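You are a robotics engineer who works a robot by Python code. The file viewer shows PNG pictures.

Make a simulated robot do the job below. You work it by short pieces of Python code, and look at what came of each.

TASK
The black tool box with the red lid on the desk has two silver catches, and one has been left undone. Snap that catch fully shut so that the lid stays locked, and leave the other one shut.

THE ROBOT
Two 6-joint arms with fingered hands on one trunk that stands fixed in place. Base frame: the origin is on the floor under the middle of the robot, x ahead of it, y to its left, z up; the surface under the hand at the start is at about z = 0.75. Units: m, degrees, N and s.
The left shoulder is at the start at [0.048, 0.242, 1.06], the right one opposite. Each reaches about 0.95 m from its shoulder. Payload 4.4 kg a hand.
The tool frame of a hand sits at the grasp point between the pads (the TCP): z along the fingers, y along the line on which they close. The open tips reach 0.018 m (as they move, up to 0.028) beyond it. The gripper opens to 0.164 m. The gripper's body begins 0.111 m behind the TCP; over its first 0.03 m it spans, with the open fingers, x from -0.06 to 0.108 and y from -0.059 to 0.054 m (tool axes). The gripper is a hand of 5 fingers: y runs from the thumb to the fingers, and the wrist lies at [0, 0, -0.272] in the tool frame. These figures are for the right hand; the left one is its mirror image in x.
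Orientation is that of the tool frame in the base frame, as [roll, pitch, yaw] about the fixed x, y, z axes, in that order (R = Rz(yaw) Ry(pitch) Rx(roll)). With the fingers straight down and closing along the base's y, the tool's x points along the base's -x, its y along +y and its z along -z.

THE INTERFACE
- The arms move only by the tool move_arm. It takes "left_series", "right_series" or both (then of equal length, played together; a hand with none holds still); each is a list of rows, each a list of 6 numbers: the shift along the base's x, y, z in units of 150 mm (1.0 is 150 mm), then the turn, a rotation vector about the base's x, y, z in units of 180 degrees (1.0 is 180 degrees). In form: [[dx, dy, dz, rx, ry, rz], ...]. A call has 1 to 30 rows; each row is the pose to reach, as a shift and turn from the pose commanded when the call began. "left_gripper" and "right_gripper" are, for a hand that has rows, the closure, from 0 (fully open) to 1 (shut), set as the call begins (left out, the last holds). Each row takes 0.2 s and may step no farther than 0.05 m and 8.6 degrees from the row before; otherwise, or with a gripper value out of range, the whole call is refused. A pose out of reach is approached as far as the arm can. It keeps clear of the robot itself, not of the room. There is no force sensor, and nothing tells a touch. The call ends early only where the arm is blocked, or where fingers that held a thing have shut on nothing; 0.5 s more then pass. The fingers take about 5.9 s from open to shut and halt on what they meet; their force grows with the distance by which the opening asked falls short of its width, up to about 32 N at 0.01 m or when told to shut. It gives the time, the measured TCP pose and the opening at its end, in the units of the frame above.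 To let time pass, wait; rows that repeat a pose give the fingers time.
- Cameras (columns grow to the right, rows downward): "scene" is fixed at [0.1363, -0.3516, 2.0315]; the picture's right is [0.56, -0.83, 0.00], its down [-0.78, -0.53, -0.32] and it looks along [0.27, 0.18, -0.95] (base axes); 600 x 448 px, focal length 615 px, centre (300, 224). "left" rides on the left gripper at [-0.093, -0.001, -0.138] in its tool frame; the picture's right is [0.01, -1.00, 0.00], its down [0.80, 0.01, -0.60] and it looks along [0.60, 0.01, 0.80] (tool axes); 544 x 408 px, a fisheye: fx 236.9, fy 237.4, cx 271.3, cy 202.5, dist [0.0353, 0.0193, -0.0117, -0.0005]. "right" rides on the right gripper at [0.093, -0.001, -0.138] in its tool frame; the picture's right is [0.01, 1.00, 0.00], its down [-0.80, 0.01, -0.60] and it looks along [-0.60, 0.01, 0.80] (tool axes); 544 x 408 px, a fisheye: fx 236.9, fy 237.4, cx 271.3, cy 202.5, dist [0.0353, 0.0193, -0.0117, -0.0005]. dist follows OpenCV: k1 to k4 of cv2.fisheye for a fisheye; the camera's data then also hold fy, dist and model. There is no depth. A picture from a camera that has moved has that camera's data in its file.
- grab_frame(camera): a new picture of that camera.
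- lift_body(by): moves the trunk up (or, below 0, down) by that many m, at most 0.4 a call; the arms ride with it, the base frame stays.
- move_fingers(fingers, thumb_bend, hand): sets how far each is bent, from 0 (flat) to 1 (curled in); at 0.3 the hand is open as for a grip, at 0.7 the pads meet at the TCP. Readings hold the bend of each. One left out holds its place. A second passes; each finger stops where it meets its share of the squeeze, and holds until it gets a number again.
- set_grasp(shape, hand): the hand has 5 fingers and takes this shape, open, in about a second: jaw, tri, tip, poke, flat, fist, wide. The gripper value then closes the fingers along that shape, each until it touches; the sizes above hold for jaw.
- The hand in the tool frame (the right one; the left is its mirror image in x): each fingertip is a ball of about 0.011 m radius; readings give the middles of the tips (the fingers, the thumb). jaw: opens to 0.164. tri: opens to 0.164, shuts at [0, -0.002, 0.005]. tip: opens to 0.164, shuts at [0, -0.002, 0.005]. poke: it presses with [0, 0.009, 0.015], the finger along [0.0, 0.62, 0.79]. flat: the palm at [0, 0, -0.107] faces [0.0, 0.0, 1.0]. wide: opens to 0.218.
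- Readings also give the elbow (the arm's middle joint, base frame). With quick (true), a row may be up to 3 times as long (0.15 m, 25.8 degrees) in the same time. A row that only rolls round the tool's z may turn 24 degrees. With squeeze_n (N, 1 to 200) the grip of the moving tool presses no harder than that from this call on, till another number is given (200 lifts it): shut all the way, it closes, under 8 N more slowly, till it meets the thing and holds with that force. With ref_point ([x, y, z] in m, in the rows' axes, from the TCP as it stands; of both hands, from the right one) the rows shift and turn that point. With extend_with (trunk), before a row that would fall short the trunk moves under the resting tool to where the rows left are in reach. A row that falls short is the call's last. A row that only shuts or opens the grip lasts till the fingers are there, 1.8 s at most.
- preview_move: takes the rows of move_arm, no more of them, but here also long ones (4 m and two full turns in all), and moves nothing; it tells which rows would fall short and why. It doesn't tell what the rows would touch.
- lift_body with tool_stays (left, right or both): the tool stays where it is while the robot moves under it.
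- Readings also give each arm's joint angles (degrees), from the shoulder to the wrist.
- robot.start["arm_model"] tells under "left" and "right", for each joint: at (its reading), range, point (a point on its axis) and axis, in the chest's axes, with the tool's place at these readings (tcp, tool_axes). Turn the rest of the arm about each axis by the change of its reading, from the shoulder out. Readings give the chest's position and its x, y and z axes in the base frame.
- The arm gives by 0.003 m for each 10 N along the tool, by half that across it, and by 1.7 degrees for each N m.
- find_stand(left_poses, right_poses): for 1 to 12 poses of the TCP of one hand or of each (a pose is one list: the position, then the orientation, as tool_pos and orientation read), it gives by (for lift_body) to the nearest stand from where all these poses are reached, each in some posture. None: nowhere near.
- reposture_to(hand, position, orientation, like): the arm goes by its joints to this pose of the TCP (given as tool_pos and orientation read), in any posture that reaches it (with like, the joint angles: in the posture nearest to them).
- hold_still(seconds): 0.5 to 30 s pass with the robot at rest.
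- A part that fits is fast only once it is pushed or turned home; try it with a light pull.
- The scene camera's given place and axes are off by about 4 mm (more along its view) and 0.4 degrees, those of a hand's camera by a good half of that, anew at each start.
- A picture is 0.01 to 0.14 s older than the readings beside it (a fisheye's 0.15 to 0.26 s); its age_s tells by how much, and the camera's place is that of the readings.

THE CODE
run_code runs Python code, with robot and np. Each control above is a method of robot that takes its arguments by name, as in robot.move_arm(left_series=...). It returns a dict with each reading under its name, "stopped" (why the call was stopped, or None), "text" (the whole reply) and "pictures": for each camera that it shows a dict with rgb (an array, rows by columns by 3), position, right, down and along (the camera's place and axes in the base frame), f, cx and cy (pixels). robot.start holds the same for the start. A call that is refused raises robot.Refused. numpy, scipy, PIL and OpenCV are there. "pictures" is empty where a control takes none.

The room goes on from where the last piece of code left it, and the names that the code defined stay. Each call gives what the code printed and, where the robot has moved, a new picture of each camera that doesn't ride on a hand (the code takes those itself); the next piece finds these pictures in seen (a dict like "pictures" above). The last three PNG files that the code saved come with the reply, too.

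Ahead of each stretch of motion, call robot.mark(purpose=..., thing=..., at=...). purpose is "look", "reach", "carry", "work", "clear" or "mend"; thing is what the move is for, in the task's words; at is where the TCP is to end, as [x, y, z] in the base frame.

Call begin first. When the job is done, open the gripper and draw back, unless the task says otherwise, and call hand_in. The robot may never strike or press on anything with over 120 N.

Request:
begin()

```text
The code runs in /workdir/runs/start0.
time: 0.0
left_tool_pos: [0.4125, 0.3763, 0.9513]
left_orientation: [-180.0, 0.2, -180.0]
left_gripper_width: 0.164
left_shape: jaw
left_bend: [0.3, 0.3]
left_fingertips: [[-0.0426, 0.0929, 0.0064], [-0.0137, 0.0922, 0.0058], [0.0148, 0.0923, 0.0068], [0.0429, 0.0928, 0.0057], [0.0001, -0.0974, 0.0031]]
left_joint angles: [0.5, 145.4, 0.0, 115.0, -38.8, 63.7, -74.5]
left_elbow: [0.1068, 0.4431, 1.346]
right_tool_pos: [0.2653, -0.8679, 0.9641]
right_orientation: [180.0, 0.0, 180.0]
right_gripper_width: 0.164
right_shape: jaw
right_bend: [0.3, 0.3]
right_fingertips: [[0.0429, 0.0931, 0.0067], [0.014, 0.0938, 0.0071], [-0.014, 0.0936, 0.006], [-0.0427, 0.0933, 0.0073], [0.0002, -0.096, 0.004]]
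right_joint angles: [43.2, 97.0, 0.0, 23.5, -119.7, 111.4, 28.6]
right_elbow: [0.1343, -0.5773, 1.1329]
trunk travel left (down, up): [-0.314, 0.428]
chest position: [0.0326, -0.0022, 1.06]
chest axes: [[0.9937, -0.0001, -0.1123], [0.0004, 1.0, 0.0024], [0.1122, -0.0025, 0.9937]]
at 0 s; pictures: scene
```

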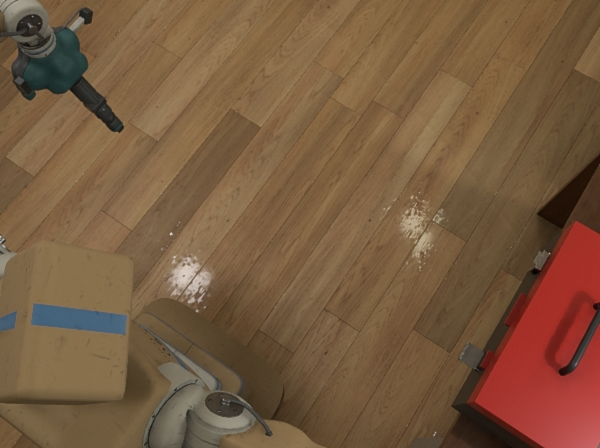

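```python
from PIL import Image
import numpy as np
print(robot.start.keys())
for c in ['scene','left','right']:
    r=robot.grab_frame(camera=c)
    p=r['pictures'][c]
    print(c,{k:v for k,v in p.items() if k!='rgb'})
    globals()['p_'+c]=p
    im=Image.fromarray(p['rgb'])
    if c=='scene':
        im.crop((400,180,600,448)).resize((1000,1340),Image.LANCZOS).save('scene.png')
    else:
        im.resize((1088,816),Image.LANCZOS).save(c+'.png')
print(robot.start['arm_model'])
```

```text
dict_keys(['stopped', 'text', 'time', 'left_tool_pos', 'left_orientation', 'left_gripper_width', 'left_shape', 'left_bend', 'left_fingertips', 'left_joint angles', 'left_elbow', 'right_tool_pos', 'right_orientation', 'right_gripper_width', 'right_shape', 'right_bend', 'right_fingertips', 'right_joint angles', 'right_elbow', 'trunk travel left (down, up)', 'chest position', 'chest axes', 'pictures', 'arm_model'])
scene {'position': array([ 0.1363, -0.3516,  2.0315]), 'right': array([ 0.5603, -0.8283,  0.    ]), 'down': array([-0.784 , -0.5304, -0.3225]), 'along': array([ 0.2671,  0.1807, -0.9466]), 'f': 615.4, 'cx': 300.0, 'cy': 224.0, 'age_s': 0.119}
left {'position': array([0.5069, 0.3757, 1.0906]), 'right': array([-1.180e-02, -9.999e-01,  1.000e-04]), 'down': array([-0.8023,  0.0096,  0.5969]), 'along': array([-0.5969,  0.007 , -0.8023]), 'f': 236.9, 'cx': 271.3, 'cy': 202.5, 'fy': 237.4, 'dist': array([ 0.0353,  0.0193, -0.0117, -0.0005]), 'model': 'fisheye', 'age_s': 0.167}
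right {'position': array([ 0.1724, -0.8686,  1.1038]), 'right': array([-0.0118,  0.9999,  0.0014]), 'down': array([0.8015, 0.0086, 0.5979]), 'along': array([ 0.5979,  0.0081, -0.8016]), 'f': 236.9, 'cx': 271.3, 'cy': 202.5, 'fy': 237.4, 'dist': array([ 0.0353,  0.0193, -0.0117, -0.0005]), 'model': 'fisheye', 'age_s': 0.201}
{'left': {'at': [0.51, 145.44, 0.0, 115.0, -38.77, 63.73, -74.46], 'range': [[-66.0, 170.0], [-23.0, 147.0], [0.0, 0.0], [2.0, 144.0], [-164.0, 164.0], [-115.0, 115.0], [-172.0, 172.0]], 'point': [[0.0153, 0.173, 0.0003], [0.0155, 0.245, 0.0002], [0.0146, 0.3054, 0.0874], [0.0432, 0.4462, 0.2912], [0.151, 0.4367, 0.2793], [0.353, 0.3827, 0.2048], [0.3595, 0.3824, 0.1502]], 'axis': [[0.001, -0.9561, -0.2932], [0.9999, -0.0029, 0.0129], [0.0, 0.0, 0.0], [0.0097, 0.8221, -0.5692], [-0.91, 0.2432, 0.3358], [0.2671, 0.9633, 0.0262], [-0.1185, 0.0058, 0.9929]], 'slides': [False, False, False, False, False, False, False], 'tcp': [0.3852, 0.3811, -0.0653], 'tool_axes': [[-0.993, 0.0004, -0.1185], [0.0011, 1.0, -0.0057], [0.1185, -0.0058, -0.9929]]}, 'right': {'at': [43.17, 96.97, 0.0, 23.47, -119.73, 111.43, 28.57], 'range': [[-66.0, 170.0], [-23.0, 147.0], [0.0, 0.0], [2.0, 144.0], [-164.0, 164.0], [-115.0, 115.0], [-172.0, 172.0]], 'point': [[0.0152, -0.1678, 0.0012], [0.0297, -0.2381, 0.0069], [0.0425, -0.3418, 0.0249], [0.0947, -0.5776, 0.0873], [0.1174, -0.6806, 0.1144], [0.2061, -0.8618, 0.2071], [0.2125, -0.862, 0.1524]], 'axis': [[-0.0015, -0.9546, 0.2978], [-0.7265, -0.2036, -0.6563], [0.0, 0.0, 0.0], [-0.6766, 0.0445, 0.735], [0.3998, -0.816, 0.4175], [0.8725, 0.4784, 0.0995], [0.1154, -0.0038, -0.9933]], 'slides': [False, False, False, False, False, False, False], 'tcp': [0.2375, -0.8628, -0.0631], 'tool_axes': [[-0.9933, -0.0002, -0.1154], [0.0002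, 1.0, -0.0038], [0.1154, -0.0038, -0.9933]]}}
at 0 s; pictures: scene.png, left.png, right.png
```

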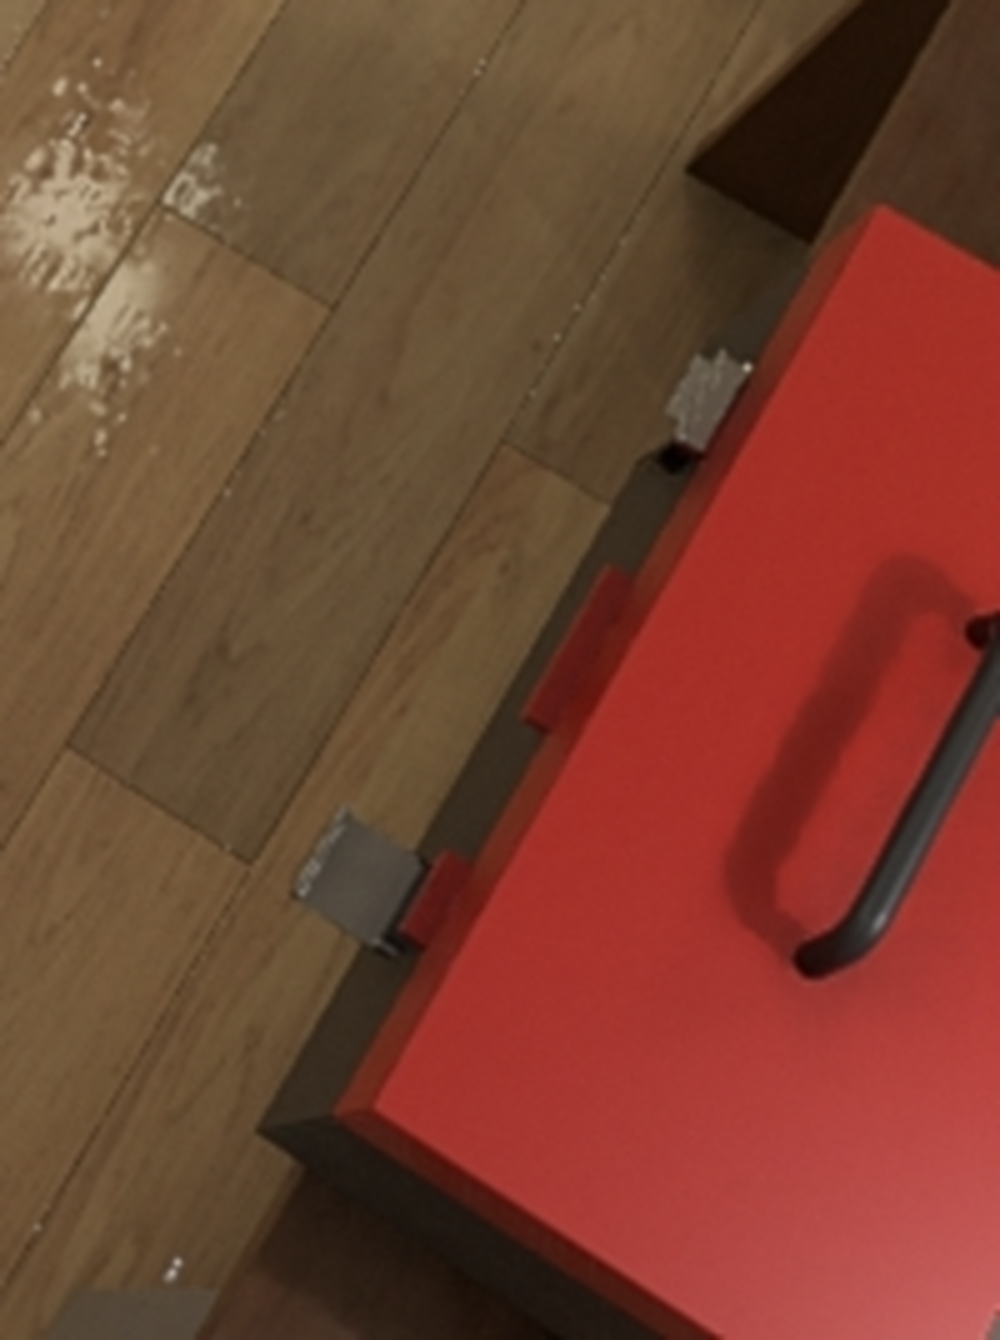

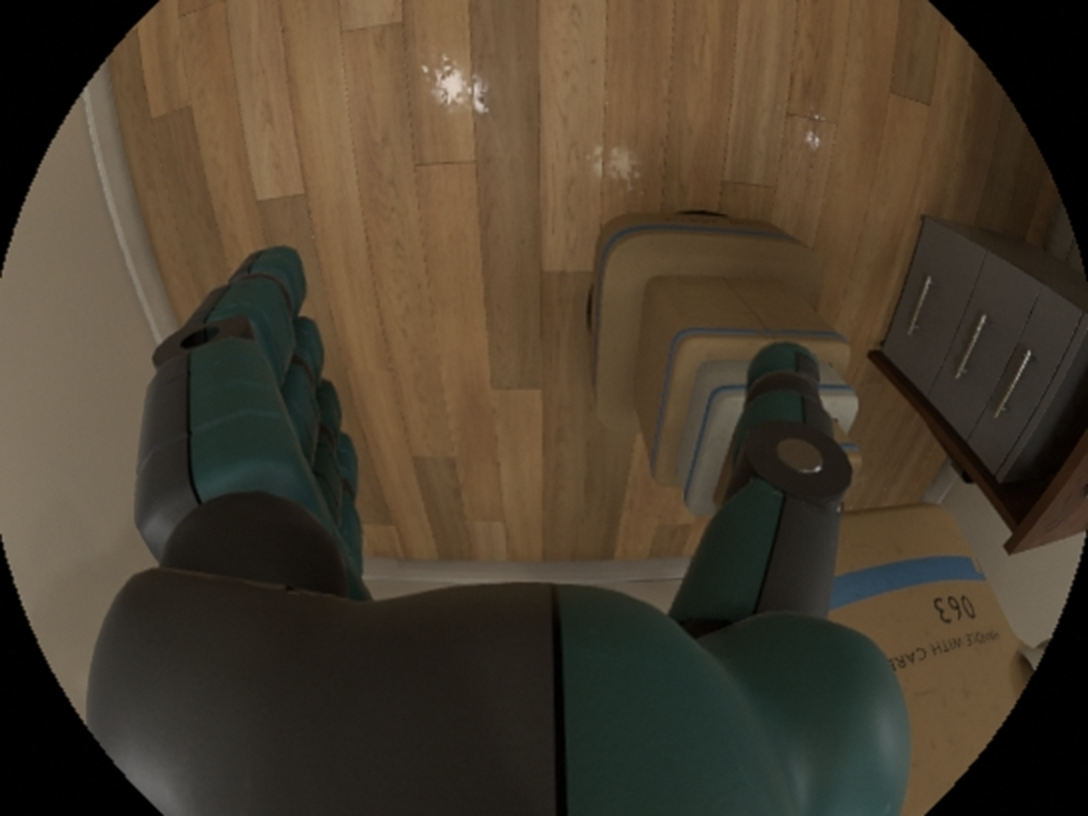

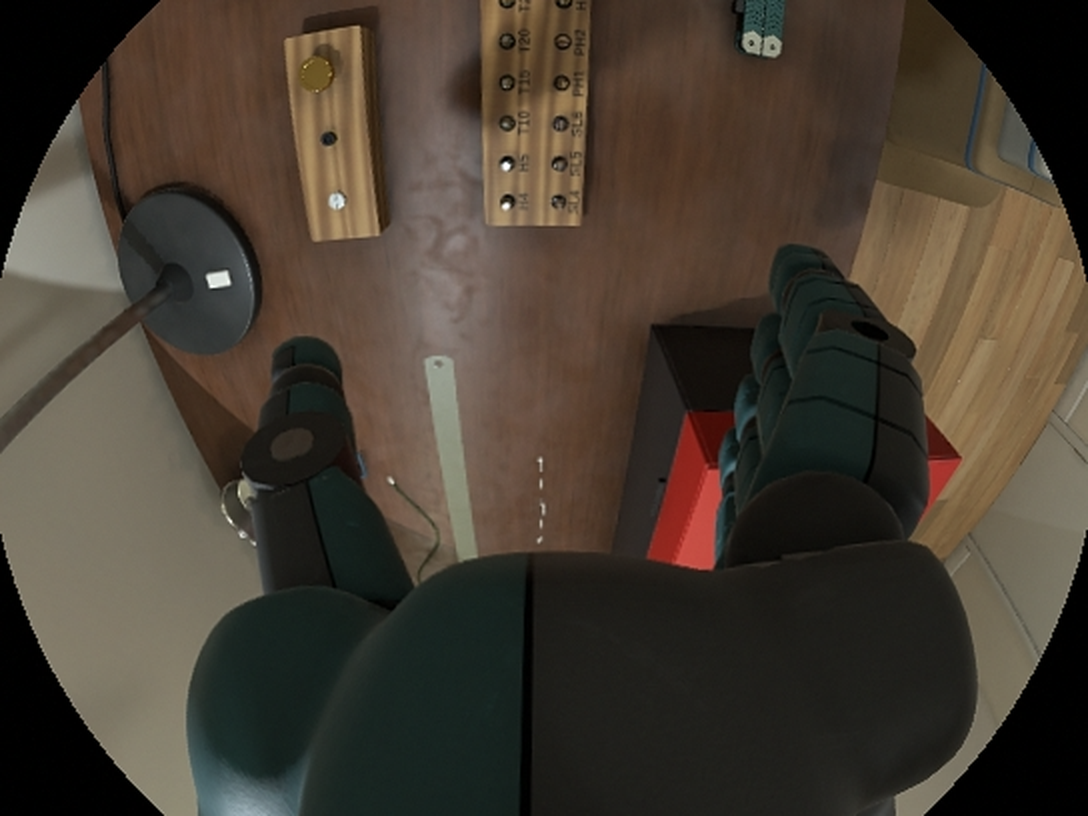

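```python
import cv2
def ray(p,u,v):
    if p.get('model')=='fisheye':
        K=np.array([[p['f'],0,p['cx']],[0,p['fy'],p['cy']],[0,0,1.]])
        xd=(u-p['cx'])/p['f']; yd=(v-p['cy'])/p['fy']; td=np.hypot(xd,yd)
        k=p['dist']; t=td
        for _ in range(30):
            f=t*(1+k[0]*t**2+k[1]*t**4+k[2]*t**6+k[3]*t**8)-td
            df=1+3*k[0]*t**2+5*k[1]*t**4+7*k[2]*t**6+9*k[3]*t**8
            t-=f/df
        d=np.array([xd/td*np.sin(t),yd/td*np.sin(t),np.cos(t)]) if td>1e-9 else np.array([0,0,1.])
    else:
        d=np.array([(u-p['cx'])/p['f'],(v-p['cy'])/p['f'],1.])
    w=d[0]*np.array(p['right'])+d[1]*np.array(p['down'])+d[2]*np.array(p['along'])
    return np.array(p['position']),w/np.linalg.norm(w)
def hit(p,u,v,val,ax=2):
    o,d=ray(p,u,v); return o+d*(val-o[ax])/d[ax]
def proj(p,X):
    X=np.array(X)-np.array(p['position'])
    x,y,z=X@np.array(p['right']),X@np.array(p['down']),X@np.array(p['along'])
    if p.get('model')=='fisheye':
        r=np.hypot(x,y); t=np.arctan2(r,z); k=p['dist']
        td=t*(1+k[0]*t**2+k[1]*t**4+k[2]*t**6+k[3]*t**8)
        return np.array([p['cx']+p['f']*td*x/r,p['cy']+p['fy']*td*y/r])
    return np.array([p['cx']+p['f']*x/z,p['cy']+p['f']*y/z])
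def tri(*rs):
    A=np.zeros((3,3));b=np.zeros(3)
    for o,d in rs:
        M=np.eye(3)-np.outer(d,d);A+=M;b+=M@o
    X=np.linalg.solve(A,b)
    return X,[np.linalg.norm(np.cross(X-o,d)) for o,d in rs]
np.set_printoptions(precision=4,suppress=True)
def S(u,v): return (400+(u+.5)/5-.5,180+(v+.5)/5-.5)
print('bottom corner',hit(p_scene,*S(260,1130),0.75))
print('desk edge',hit(p_scene,*S(300,1170),0.75),hit(p_scene,*S(200,1335),0.75),hit(p_scene,*S(945,5),0.75))
print('back bottom corner',hit(p_right,651/2,324/2,0.75))
print('lid top corner',tri(ray(p_scene,*S(378,1110)),ray(p_right,961/2,458/2)))
for z in [0.84,0.86,0.88,0.9,0.92]:
    print(z,'lidtop',hit(p_scene,*S(378,1110),z),hit(p_scene,*S(880,205),z),'seam',hit(p_scene,*S(335,1113),z),'back',hit(p_right,709/2,467/2,z),hit(p_right,686/2,411/2,z))
for z in [0.8,0.82,0.84,0.86,0.88]:
    print(z,'catch',hit(p_scene,*S(295,893),z),hit(p_scene,*S(345,808),z),hit(p_scene,*S(425,860),z),hit(p_scene,*S(378,945),z))
def crop(p,box,s,name,g=1.0):
    a=(255*(p['rgb']/255.)**g).astype(np.uint8)
    Image.fromarray(a).crop(box).resize(((box[2]-box[0])*s,(box[3]-box[1])*s),Image.BICUBIC).save(name)
acc=[robot.grab_frame(camera='scene')['pictures']['scene']['rgb'].astype(float) for i in range(6)]
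ps=dict(p_scene);ps['rgb']=np.mean(acc,0)
crop(ps,(445,325,515,395),14,'a.png',0.7)
crop(ps,(510,230,580,300),14,'b.png',0.7)
crop(p_right,(290,140,500,300),5,'c.png',0.6)
```

```text
bottom corner [ 0.3501 -0.5729  0.75  ]
desk edge [ 0.3456 -0.5936  0.75  ] [ 0.2696 -0.5915  0.75  ] [ 0.948  -0.5879  0.75  ]
back bottom corner [ 0.3501 -0.7745  0.75  ]
lid top corner (array([ 0.3498, -0.5734,  0.9237]), [np.float64(6.8327094737956026e-06), np.float64(6.8327094737874135e-06)])
0.84 lidtop [ 0.3659 -0.5902  0.84  ] [ 0.795  -0.5878  0.84  ] seam [ 0.356  -0.5774  0.84  ] back [ 0.43   -0.7309  0.84  ] [ 0.3734 -0.7624  0.84  ]
0.86 lidtop [ 0.3621 -0.5862  0.86  ] [ 0.784  -0.5839  0.86  ] seam [ 0.3523 -0.5737  0.86  ] back [ 0.4105 -0.7413  0.86  ] [ 0.3582 -0.7705  0.86  ]
0.88 lidtop [ 0.3582 -0.5822  0.88  ] [ 0.7729 -0.5799  0.88  ] seam [ 0.3486 -0.5699  0.88  ] back [ 0.391  -0.7517  0.88  ] [ 0.343  -0.7785  0.88  ]
0.9 lidtop [ 0.3544 -0.5782  0.9   ] [ 0.7619 -0.5759  0.9   ] seam [ 0.3449 -0.5661  0.9   ] back [ 0.3714 -0.7622  0.9   ] [ 0.3277 -0.7866  0.9   ]
0.92 lidtop [ 0.3505 -0.5742  0.92  ] [ 0.7508 -0.572   0.92  ] seam [ 0.3412 -0.5623  0.92  ] back [ 0.3519 -0.7726  0.92  ] [ 0.3125 -0.7946  0.92  ]
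0.8 catch [ 0.4276 -0.5314  0.8   ] [ 0.4677 -0.5315  0.8   ] [ 0.4676 -0.5676  0.8   ] [ 0.4283 -0.5681  0.8   ]
0.82 catch [ 0.4229 -0.5284  0.82  ] [ 0.4624 -0.5286  0.82  ] [ 0.4622 -0.5641  0.82  ] [ 0.4235 -0.5646  0.82  ]
0.84 catch [ 0.4181 -0.5255  0.84  ] [ 0.457  -0.5256  0.84  ] [ 0.4568 -0.5606  0.84  ] [ 0.4188 -0.5611  0.84  ]
0.86 catch [ 0.4134 -0.5226  0.86  ] [ 0.4516 -0.5227  0.86  ] [ 0.4514 -0.5571  0.86  ] [ 0.4141 -0.5576  0.86  ]
0.88 catch [ 0.4087 -0.5197  0.88  ] [ 0.4462 -0.5198  0.88  ] [ 0.446  -0.5535  0.88  ] [ 0.4093 -0.554   0.88  ]
at 0 s; pictures: a.png, b.png, c.png
```

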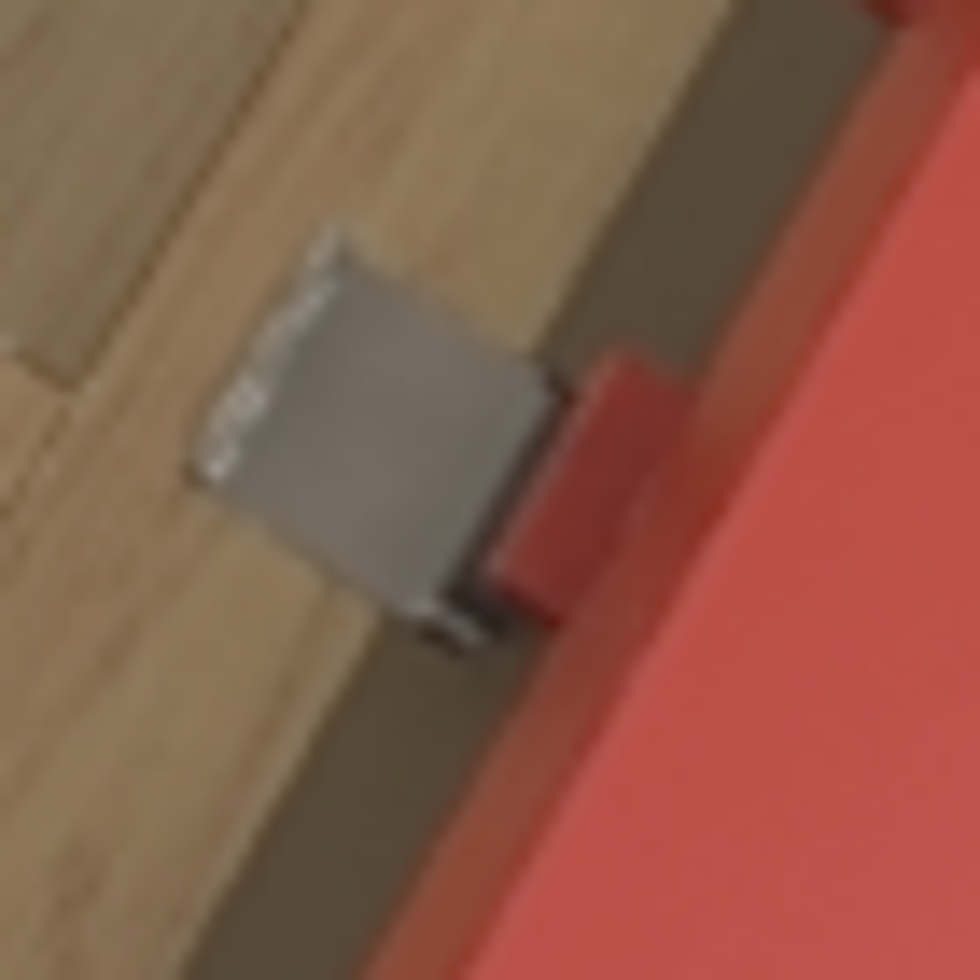

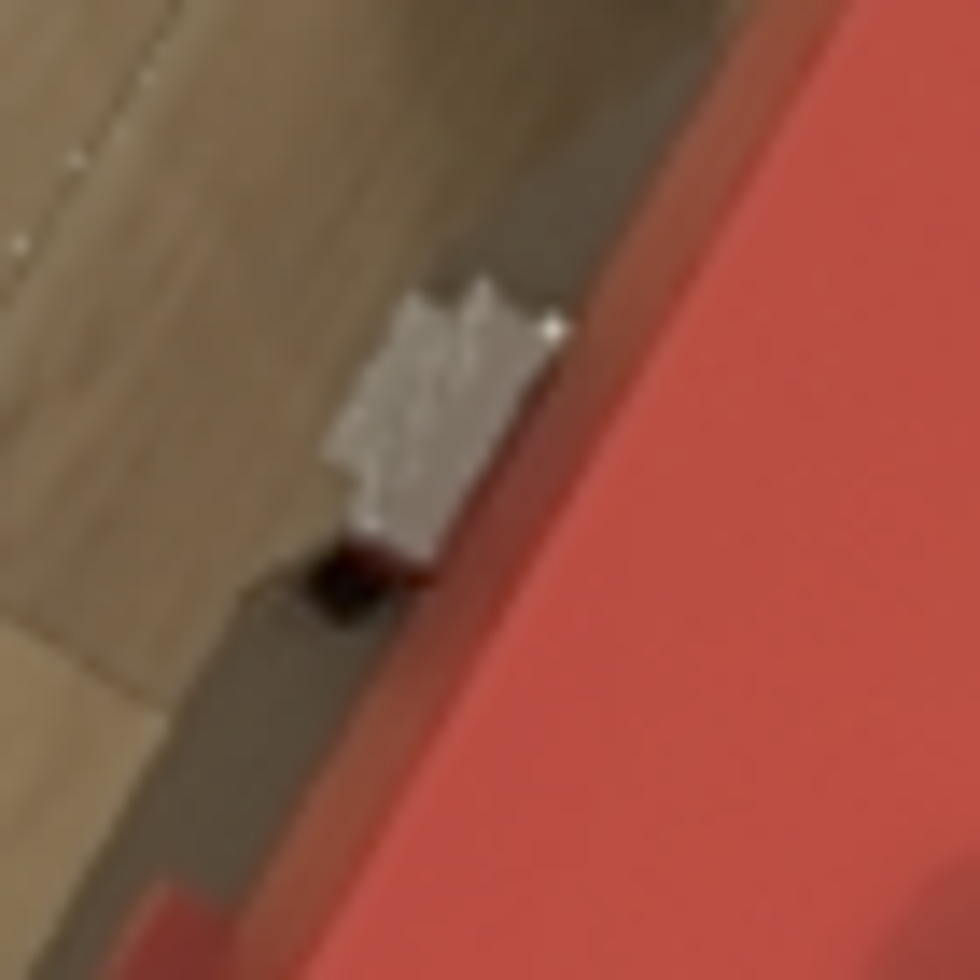

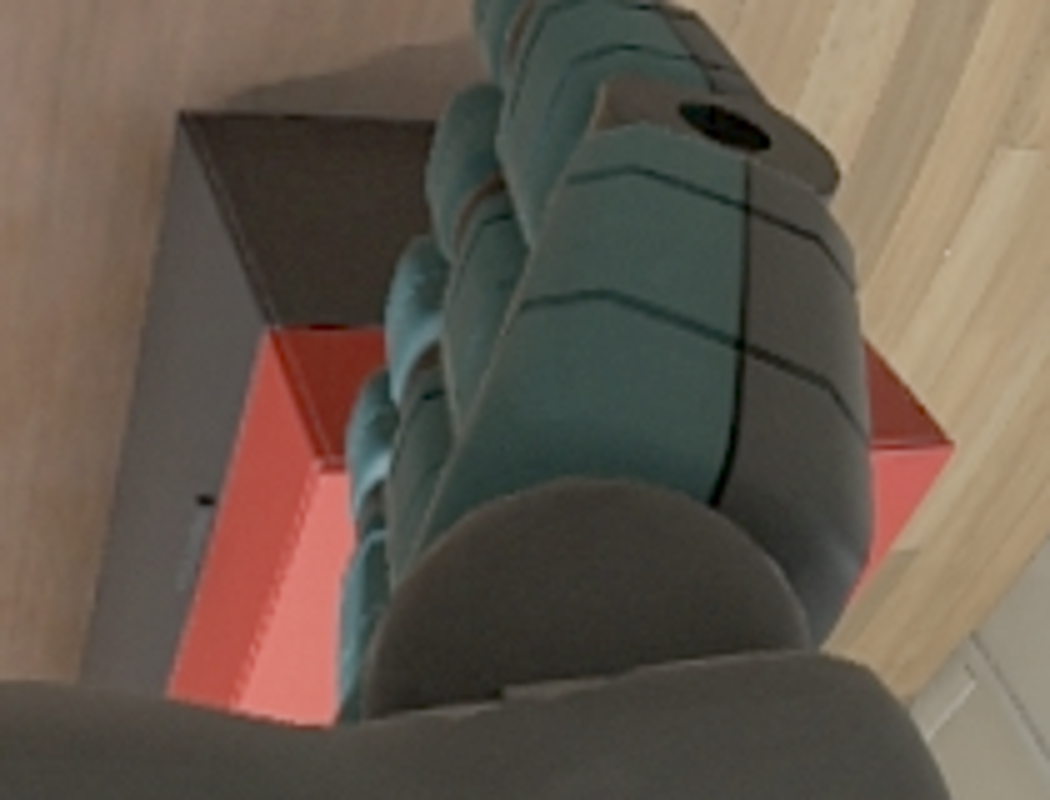

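```python
from scipy.spatial.transform import Rotation as Rot, Slerp
from scipy.optimize import least_squares
am=robot.start['arm_model']['right']
C0=np.array(robot.start['chest position']); CA=np.array(robot.start['chest axes']).T
def fk(q,C=C0,A=CA):
    R=np.eye(3);t=np.zeros(3);pts=[]
    for i in range(7):
        ax=np.array(am['axis'][i]);pt=np.array(am['point'][i])
        pts.append(C+A@(R@pt+t))
        if np.linalg.norm(ax)<.5: continue
        Ri=Rot.from_rotvec(ax/np.linalg.norm(ax)*np.radians(q[i]-am['at'][i])).as_matrix()
        t=t+R@(pt-Ri@pt);R=R@Ri
    return C+A@(R@np.array(am['tcp'])+t),A@R@np.array(am['tool_axes']).T,pts
print(fk(am['at'])[:2])
idx=[0,1,3,4,5,6];rg=np.array(am['range'])[idx]
def ik(P,R,q0):
    def full(x):
        q=np.zeros(7);q[idx]=x;return q
    def res(x):
        p,r,_=fk(full(x));return np.r_[p-P,0.3*Rot.from_matrix(r@R.T).as_rotvec()]
    s=least_squares(res,np.clip(np.array(q0)[idx],rg[:,0]+.01,rg[:,1]-.01),bounds=(rg[:,0],rg[:,1]))
    return full(s.x),np.linalg.norm(s.fun)
def frame(az,el,roll):
    # tz heading az (from +x toward -y), el below horizontal; roll 0: tx up
    a,e=np.radians([az,el]);tz=np.array([np.cos(a)*np.cos(e),-np.sin(a)*np.cos(e),-np.sin(e)])
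    tx=np.array([0,0,1.])-tz*tz[2];tx/=np.linalg.norm(tx)
    tx=Rot.from_rotvec(tz*np.radians(roll)).apply(tx)
    return np.c_[tx,np.cross(tz,tx),tz]
P0=np.array(robot.start['right_tool_pos']);R0=Rot.from_euler('xyz',robot.start['right_orientation'],degrees=True).as_matrix()
for az,el,roll in [(52,0,0),(70,10,0),(70,25,30),(80,30,60),(90,30,90),(90,0,-90),(80,10,-45),(60,30,30),(90,15,0)]:
    R=frame(az,el,roll);P=np.array([.43,-.5,.85]);q=am['at'];sl=Slerp([0,1],Rot.from_matrix([R0,R]));me=0
    for s in np.linspace(0,1,12):
        q,e=ik(P0+(P-P0)*s,sl(s).as_matrix(),q);me=max(me,e)
    print((az,el,roll),'tx',R[:,0],'f',R@[0,.62,.79],q.round(0),round(e,4),round(me,4),'elbow',fk(q)[2][3],'turn',np.degrees(Rot.from_matrix(R@R0.T).magnitude()).round())
```

```text
(array([ 0.2612, -0.8649,  0.9686]), array([[-1.    ,  0.0002,  0.0032],
       [ 0.0002,  1.    , -0.0013],
       [-0.0031, -0.0014, -1.    ]]))
(52, 0, 0) tx [0. 0. 1.] f [-0.0022 -1.0042  0.    ] [ -44.  147.    0.  144. -164.   97.   78.] 0.0966 0.0966 elbow [ 0.2345 -0.4577  1.2621] turn 144.0
(70, 10, 0) tx [ 0.0594 -0.1632  0.9848] f [-0.3165 -0.9431 -0.1372] [ -35.  147.    0.  144. -148.   87.   78.] 0.11 0.11 elbow [ 0.2166 -0.451   1.2858] turn 128.0
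(70, 25, 30) tx [-0.3447 -0.5149  0.7849] f [-0.3045 -0.7333 -0.6148] [ -26.  147.    0.  143. -135.   74.  101.] 0.0747 0.0747 elbow [ 0.1936 -0.4449  1.3081] turn 100.0
(80, 30, 60) tx [-0.8095 -0.3966  0.433 ] f [-0.2331 -0.4632 -0.86  ] [ -22.  147.    0.  138. -120.   69.  127.] 0.0855 0.0855 elbow [ 0.1805 -0.4422  1.3182] turn 71.0
(90, 30, 90) tx [-1. -0.  0.] f [-0.     -0.3742 -0.9319] [ -20.  147.    0.  135. -110.   69.  156.] 0.1063 0.1063 elbow [ 0.1764 -0.4415  1.321 ] turn 60.0
(90, 0, -90) tx [1. 0. 0.] f [-0.   -0.79  0.62] [ -32.  147.    0.  141. -133.   92.  -13.] 0.1819 0.1819 elbow [ 0.2097 -0.4489  1.2932] turn 180.0
(80, 10, -45) tx [0.7177 0.0019 0.6964] f [-0.2834 -0.9173  0.2946] [ -31.  147.    0.  143. -137.   85.   32.] 0.1343 0.1343 elbow [ 0.2052 -0.4477  1.2978] turn 153.0
(60, 30, 30) tx [-0.2165 -0.625   0.75  ] f [-0.2004 -0.7267 -0.6635] [ -27.  147.    0.  144. -140.   71.   99.] 0.0396 0.0656 elbow [ 0.1956 -0.4453  1.3065] turn 104.0
(90, 15, 0) tx [ 0.     -0.2588  0.9659] f [-0.62   -0.7631 -0.2045] [ -25.  147.    0.  139. -122.   79.   73.] 0.145 0.145 elbow [ 0.1903 -0.4442  1.3108] turn 112.0
at 0 s; pictures: none, as the robot has not moved
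```

```python
rng=np.random.default_rng(0)
def allik(P,R,n=14):
    sols=[]
    for _ in range(n):
        q0=np.zeros(7);q0[idx]=rng.uniform(rg[:,0],rg[:,1])
        q,e=ik(P,R,q0)
        if e<2e-3 and not any(np.abs(q-s).max()<5 for s in sols): sols.append(q)
    return sols
import time
t0=time.time()
for az,el,roll in [(52,0,0),(70,10,0),(30,0,0),(30,30,0),(45,45,0),(90,60,-90),(90,45,-90),(90,90,-90),(90,90,90),(60,-15,0)]:
    R=frame(az,el,roll);P=np.array([.43,-.53,.85])
    print((az,el,roll),'f',R@[0,.62,.79],'wrist',P-.272*R[:,2])
    for q in allik(P,R,8): print('    ',q.round(0),'elbow',fk(q)[2][3])
print(time.time()-t0)
```

```text
(52, 0, 0) f [-0.0022 -1.0042  0.    ] wrist [ 0.2625 -0.3157  0.85  ]
     [-13.  24.   0. 136. 125.  69. -25.] elbow [-0.0409 -0.3828  0.7454]
(70, 10, 0) f [-0.3165 -0.9431 -0.1372] wrist [ 0.3384 -0.2783  0.8972]
     [  4.  16.   0. 132. 121.  92. -39.] elbow [ 0.0704 -0.3374  0.7178]
     [  4.  16.   0. 132. -59. -92. 141.] elbow [ 0.0704 -0.3374  0.7178]
(30, 0, 0) f [ 0.3742 -0.9319  0.    ] wrist [ 0.1944 -0.394   0.85  ]
     [ -32.   58.    0.  137.  -48.  -60. -171.] elbow [-0.095  -0.5344  0.9134]
     [-32.  58.   0. 137. 132.  60.   9.] elbow [-0.095  -0.5344  0.9135]
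(30, 30, 0) f [ 0.2825 -0.879  -0.395 ] wrist [ 0.226  -0.4122  0.986 ]
(45, 45, 0) f [-0.0434 -0.8334 -0.5586] wrist [ 0.294  -0.394   1.0423]
(90, 60, -90) f [-0.     -0.9319 -0.3742] wrist [ 0.43   -0.394   1.0856]
(90, 45, -90) f [-0.     -0.997  -0.1202] wrist [ 0.43   -0.3377  1.0423]
(90, 90, -90) f [-0.   -0.62 -0.79] wrist [ 0.43  -0.53   1.122]
     [ 16.  91.   0. 102.  93. -99. 106.] elbow [ 0.1119 -0.5916  1.0711]
     [-18. 130.   0.  99. -52.  61. -88.] elbow [ 0.1342 -0.5181  1.2632]
     [-18. 130.   0.  99. 128. -61.  92.] elbow [ 0.1342 -0.518   1.2632]
     [ 16.  91.   0. 102. -87.  99. -74.] elbow [ 0.1119 -0.5916  1.0712]
(90, 90, 90) f [-0.    0.62 -0.79] wrist [ 0.43  -0.53   1.122]
     [ 16.  91.   0. 102. -87.  99. 106.] elbow [ 0.112  -0.5916  1.071 ]
     [-18. 130.   0.  99. -52.  61.  92.] elbow [ 0.1343 -0.5179  1.2633]
(60, -15, 0) f [-0.1554 -0.9708  0.2045] wrist [ 0.2986 -0.3025  0.7796]
     [-10.  13.   0. 122.  94.  62. -10.] elbow [-0.0234 -0.319   0.72  ]
1.9666342735290527
at 0 s; pictures: none, as the robot has not moved
```

```python
t0=time.time()
def frameF(faz,fel,roll):
    # finger heading faz (from +x toward -y), fel below level; roll 0: thumb below, fingers on top
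    a,e=np.radians([faz,fel]);f=np.array([np.cos(a)*np.cos(e),-np.sin(a)*np.cos(e),-np.sin(e)])
    u=np.array([0,0,1.])-f*f[2];u/=np.linalg.norm(u);u=Rot.from_rotvec(f*np.radians(roll)).apply(u)
    c,s=0.787,0.617
    tz=c*f-s*u;ty=s*f+c*u
    R=np.c_[np.cross(ty,tz),ty,tz];return Rot.from_matrix(R).as_matrix()
out=[]
for dz in [0,0.1,0.2,0.3]:
  for faz in [50,70,90]:
    for fel in [5,20]:
      for roll in [-30,0,30,60]:
        R=frameF(faz,fel,roll);P=np.array([.43,-.52,.85-dz])
        q,e=ik(P,R,[0,50,0,115,-110,85,-50])
        if e<1e-3 and q[1]<105: print(dz,(faz,fel,roll),q.round(0),'tz',R[:,2].round(2),'turn',np.degrees(Rot.from_matrix(R@R0.T).magnitude()).round())
print(time.time()-t0)
```

```text
0 (70, 5, 30) [ -10.  101.    0.  144. -148.   87.  -31.] tz [ 0.54 -0.59 -0.6 ] turn 176.0
0 (90, 20, 30) [  12.   80.    0.  135. -133.  110.  -34.] tz [ 0.31 -0.56 -0.77] turn 163.0
0.1 (50, 20, 0) [  -2.   78.    0.  130. -136.   90.  -92.] tz [ 0.34 -0.4  -0.85] turn 142.0
0.1 (70, 20, 30) [ -13.   85.    0.  135. -146.   77.  -42.] tz [ 0.48 -0.42 -0.77] turn 179.0
0.1 (90, 20, 30) [   5.   56.    0.  131. -160.  111.  -50.] tz [ 0.31 -0.56 -0.77] turn 163.0
0.2 (50, 20, 0) [  -4.   52.    0.  123. -158.   91. -108.] tz [ 0.34 -0.4  -0.85] turn 142.0
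0.2 (50, 20, 30) [ -22.   69.    0.  124. -156.   53.  -70.] tz [ 0.59 -0.23 -0.77] turn 160.0
0.3 (50, 20, 30) [ -18.   46.    0.  111. -163.   50.  -90.] tz [ 0.59 -0.23 -0.77] turn 160.0
2.076221466064453
at 0 s; pictures: none, as the robot has not moved
```

```python
robot.mark(purpose="reach",thing="the undone silver catch",at=[0.43,-0.47,0.84])
r=robot.set_grasp(shape='poke',hand='right');print(r['text'])
p1=robot.grab_frame(camera='right')['pictures']['right']
crop(p1,(0,0,544,408),2,'a.png',0.7)
```

```text
time: 1.6
left_tool_pos: [0.4125, 0.376, 0.9512]
left_orientation: [179.9, 0.1, 179.9]
left_gripper_width: 0.164
left_shape: jaw
left_bend: [0.3, 0.3]
left_fingertips: [[-0.0426, 0.0929, 0.0064], [-0.0137, 0.0922, 0.0058], [0.0148, 0.0923, 0.0068], [0.0429, 0.0928, 0.0057], [0.0001, -0.0974, 0.0031]]
left_joint angles: [0.3, 145.8, 0.0, 115.0, -38.5, 63.6, -74.6]
left_elbow: [0.1106, 0.4407, 1.3479]
right_tool_pos: [0.2655, -0.8675, 0.9643]
right_orientation: [179.9, 0.0, 180.0]
right_gripper_width: 0.0003
right_shape: poke
right_bend: [0.63, 0.78]
right_fingertips: [[0.0428, 0.0311, -0.011], [0.0136, 0.031, -0.0105], [-0.0137, 0.0306, -0.0112], [-0.0424, 0.0304, -0.0112], [0.0005, 0.0207, -0.0139]]
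right_joint angles: [44.2, 96.8, 0.0, 23.0, -120.9, 111.7, 28.2]
right_elbow: [0.1383, -0.5798, 1.1364]
trunk travel left (down, up): [-0.314, 0.428]
chest position: [0.0326, -0.0022, 1.06]
chest axes: [[0.9937, 0.0003, -0.1123], [0.0, 1.0, 0.0025], [0.1123, -0.0025, 0.9937]]
at 2 s; pictures: scene, a.png
```

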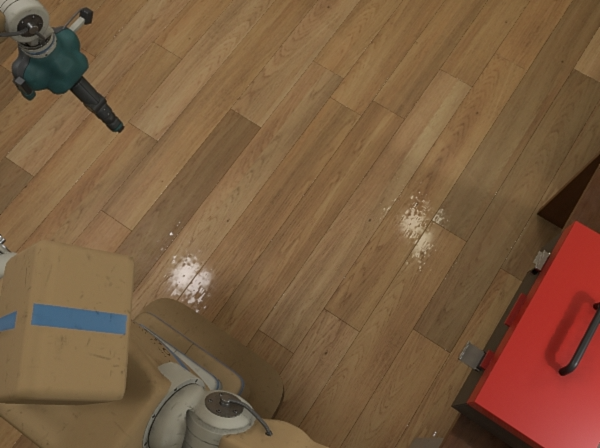

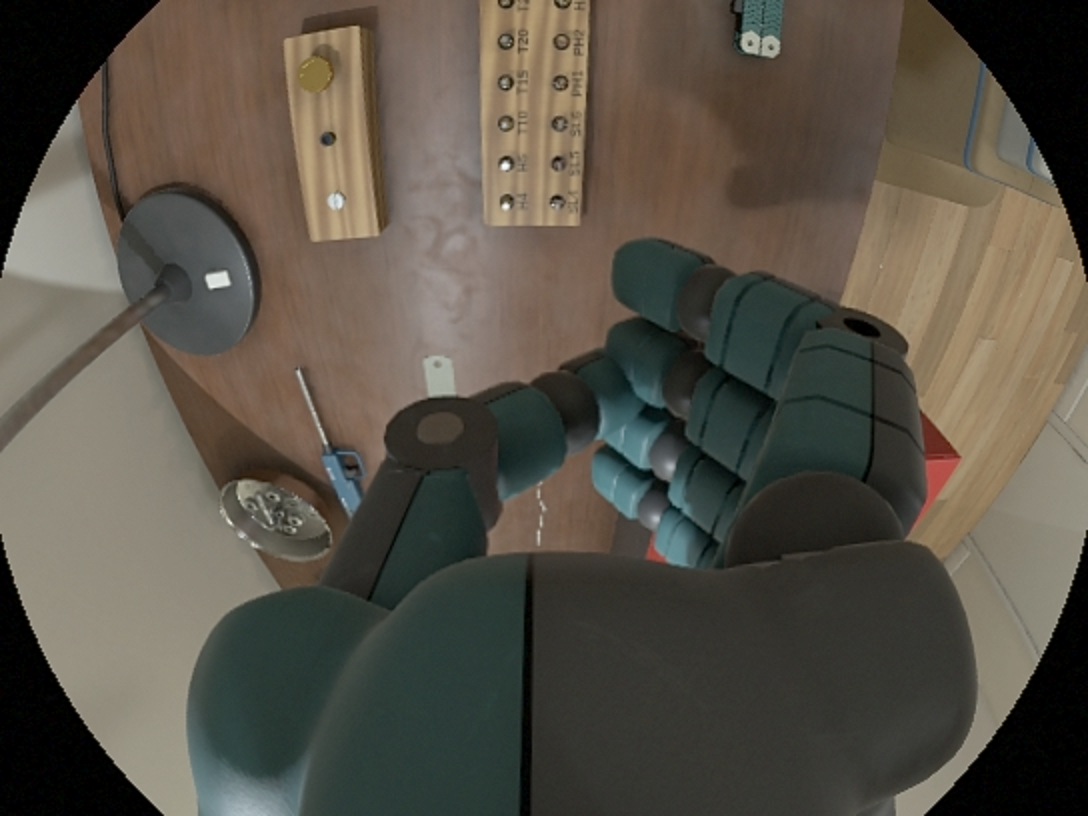

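```python
r=robot.grab_frame(camera='right');print(r['text'],r.keys())
p1=r['pictures']['right']
crop(p1,(0,0,544,408),2,'a.png',0.7)
```

```text
taken dict_keys(['stopped', 'text', 'taken', 'pictures'])
at 2 s; pictures: a.png
```

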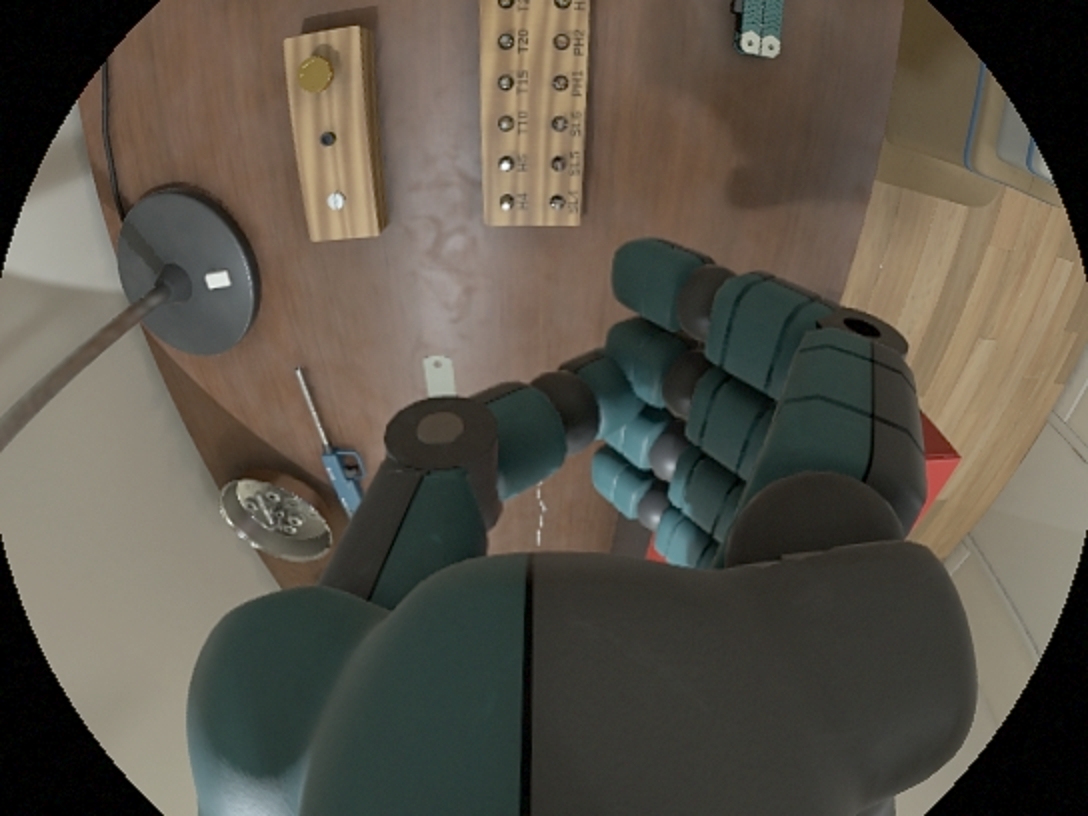

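```python
pt=dict(p_right);pt.update(position=np.array([0.093,-0.001,-0.138]),right=R0.T@p_right['right'],down=R0.T@p_right['down'],along=R0.T@p_right['along'])
print('thumb knuckle open',hit(pt,146,221,0.014,0),'now',hit(pt,220,213,0.014,0))
print('thumb dip open',hit(pt,153,192,0.0,0),'now',hit(pt,281,205,0.0,0))
print('finger knuckle open',hit(pt,434,165,0.055,0),'now',hit(pt,431,163,0.055,0))
print('proj tips',proj(pt,[0,-.096,.003]),proj(pt,[0,.0207,-.0139]),proj(pt,[.043,.031,-.011]))
qn=np.array([44.2,96.8,0,23,-120.9,111.7,28.2])
for az,el,roll in [(70,10,0),(75,10,90),(75,10,-90),(60,20,45)]:
    R=frame(az,el,roll);P=np.array([.43,-.47,.86])
    print((az,el,roll))
    for q in allik(P,R,16):
        print('  ',q.round(0))
        print('      ',[tuple(fk(qn+(q-qn)*s)[0].round(2).tolist()) for s in np.linspace(0,1,9)])
```

```text
thumb knuckle open [ 0.014  -0.0678 -0.0498] now [ 0.014  -0.0272 -0.0418]
thumb dip open [ 0.     -0.0884 -0.0015] now [ 0.      0.0065 -0.0159]
finger knuckle open [ 0.055   0.0692 -0.0593] now [ 0.055   0.0686 -0.0575]
proj tips [146.7136 188.7795] [302.3086 203.3013] [325.3684 140.7631]
(70, 10, 0)
   [  6.  -5.   0. 133. -74. -80. 133.]
       [(0.26, -0.86, 0.97), (0.46, -0.87, 0.88), (0.64, -0.77, 0.82), (0.75, -0.61, 0.81), (0.79, -0.47, 0.86), (0.75, -0.4, 0.93), (0.67, -0.41, 0.97), (0.56, -0.46, 0.95), (0.43, -0.47, 0.86)]
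   [  6.  -5.   0. 133. 106.  80. -47.]
       [(0.26, -0.86, 0.97), (0.45, -0.73, 0.89), (0.54, -0.52, 0.87), (0.53, -0.35, 0.93), (0.47, -0.3, 1.03), (0.41, -0.35, 1.09), (0.39, -0.45, 1.07), (0.4, -0.5, 0.96), (0.43, -0.47, 0.86)]
(75, 10, 90)
   [ 10.  -5.   0. 130. 102.  85.  45.]
       [(0.26, -0.86, 0.97), (0.45, -0.73, 0.89), (0.54, -0.53, 0.87), (0.53, -0.36, 0.93), (0.47, -0.29, 1.03), (0.41, -0.34, 1.09), (0.38, -0.44, 1.07), (0.4, -0.5, 0.97), (0.43, -0.47, 0.86)]
   [  10.   -5.    0.  130.  -78.  -85. -135.]
       [(0.26, -0.86, 0.97), (0.46, -0.87, 0.88), (0.64, -0.78, 0.82), (0.76, -0.63, 0.82), (0.8, -0.49, 0.87), (0.76, -0.42, 0.95), (0.67, -0.43, 0.98), (0.56, -0.47, 0.95), (0.43, -0.47, 0.86)]
(75, 10, -90)
   [ 10.  -5.   0. 130. -78. -85.  45.]
       [(0.26, -0.86, 0.97), (0.46, -0.87, 0.88), (0.64, -0.78, 0.82), (0.76, -0.62, 0.82), (0.8, -0.49, 0.87), (0.76, -0.42, 0.95), (0.67, -0.43, 0.98), (0.56, -0.47, 0.95), (0.43, -0.47, 0.86)]
   [  10.   -5.    0.  130.  102.   85. -135.]
       [(0.26, -0.86, 0.97), (0.45, -0.73, 0.89), (0.54, -0.53, 0.87), (0.53, -0.36, 0.93), (0.47, -0.29, 1.03), (0.41, -0.34, 1.09), (0.39, -0.44, 1.07), (0.4, -0.5, 0.97), (0.43, -0.47, 0.86)]
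(60, 20, 45)
   [  7.   8.   0. 143. -51. -96. 170.]
       [(0.26, -0.86, 0.97), (0.47, -0.87, 0.91), (0.66, -0.77, 0.88), (0.77, -0.61, 0.91), (0.78, -0.49, 0.97), (0.72, -0.45, 1.03), (0.64, -0.47, 1.03), (0.54, -0.49, 0.97), (0.43, -0.47, 0.86)]
   [  7.   8.   0. 143. 129.  96. -10.]
       [(0.26, -0.86, 0.97), (0.45, -0.72, 0.91), (0.52, -0.51, 0.92), (0.48, -0.36, 0.99), (0.4, -0.33, 1.09), (0.34, -0.41, 1.13), (0.34, -0.52, 1.08), (0.38, -0.55, 0.96), (0.43, -0.47, 0.86)]
at 2 s; pictures: none, as the robot has not moved
```

```python
r=robot.move_fingers(fingers=0.72,thumb_bend=1.0,hand='right')
def show(r):
    print('stopped',r['stopped'])
    print('\n'.join(l for l in r['text'].split('\n') if not l.startswith('left')))
show(r)
p1=robot.grab_frame(camera='right')['pictures']['right']
crop(p1,(0,0,544,408),2,'a.png',0.7)
```

```text
stopped None
time: 3.0
right_tool_pos: [0.2656, -0.8678, 0.9641]
right_orientation: [179.9, 0.0, 180.0]
right_gripper_width: 0.0311
right_shape: fingers
right_bend: [0.66, 0.88]
right_fingertips: [[0.043, 0.0233, -0.0012], [0.0144, 0.0228, -0.0011], [-0.0137, 0.0234, -0.0001], [-0.0431, 0.0236, -0.0008], [-0.0001, 0.011, -0.0136]]
right_joint angles: [44.2, 96.8, 0.0, 23.1, -120.9, 111.6, 28.3]
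right_elbow: [0.1383, -0.5798, 1.1364]
trunk travel left (down, up): [-0.314, 0.428]
chest position: [0.0326, -0.0023, 1.06]
chest axes: [[0.9937, 0.0003, -0.1123], [0.0, 1.0, 0.0025], [0.1123, -0.0025, 0.9937]]
at 3 s; pictures: scene, a.png
```

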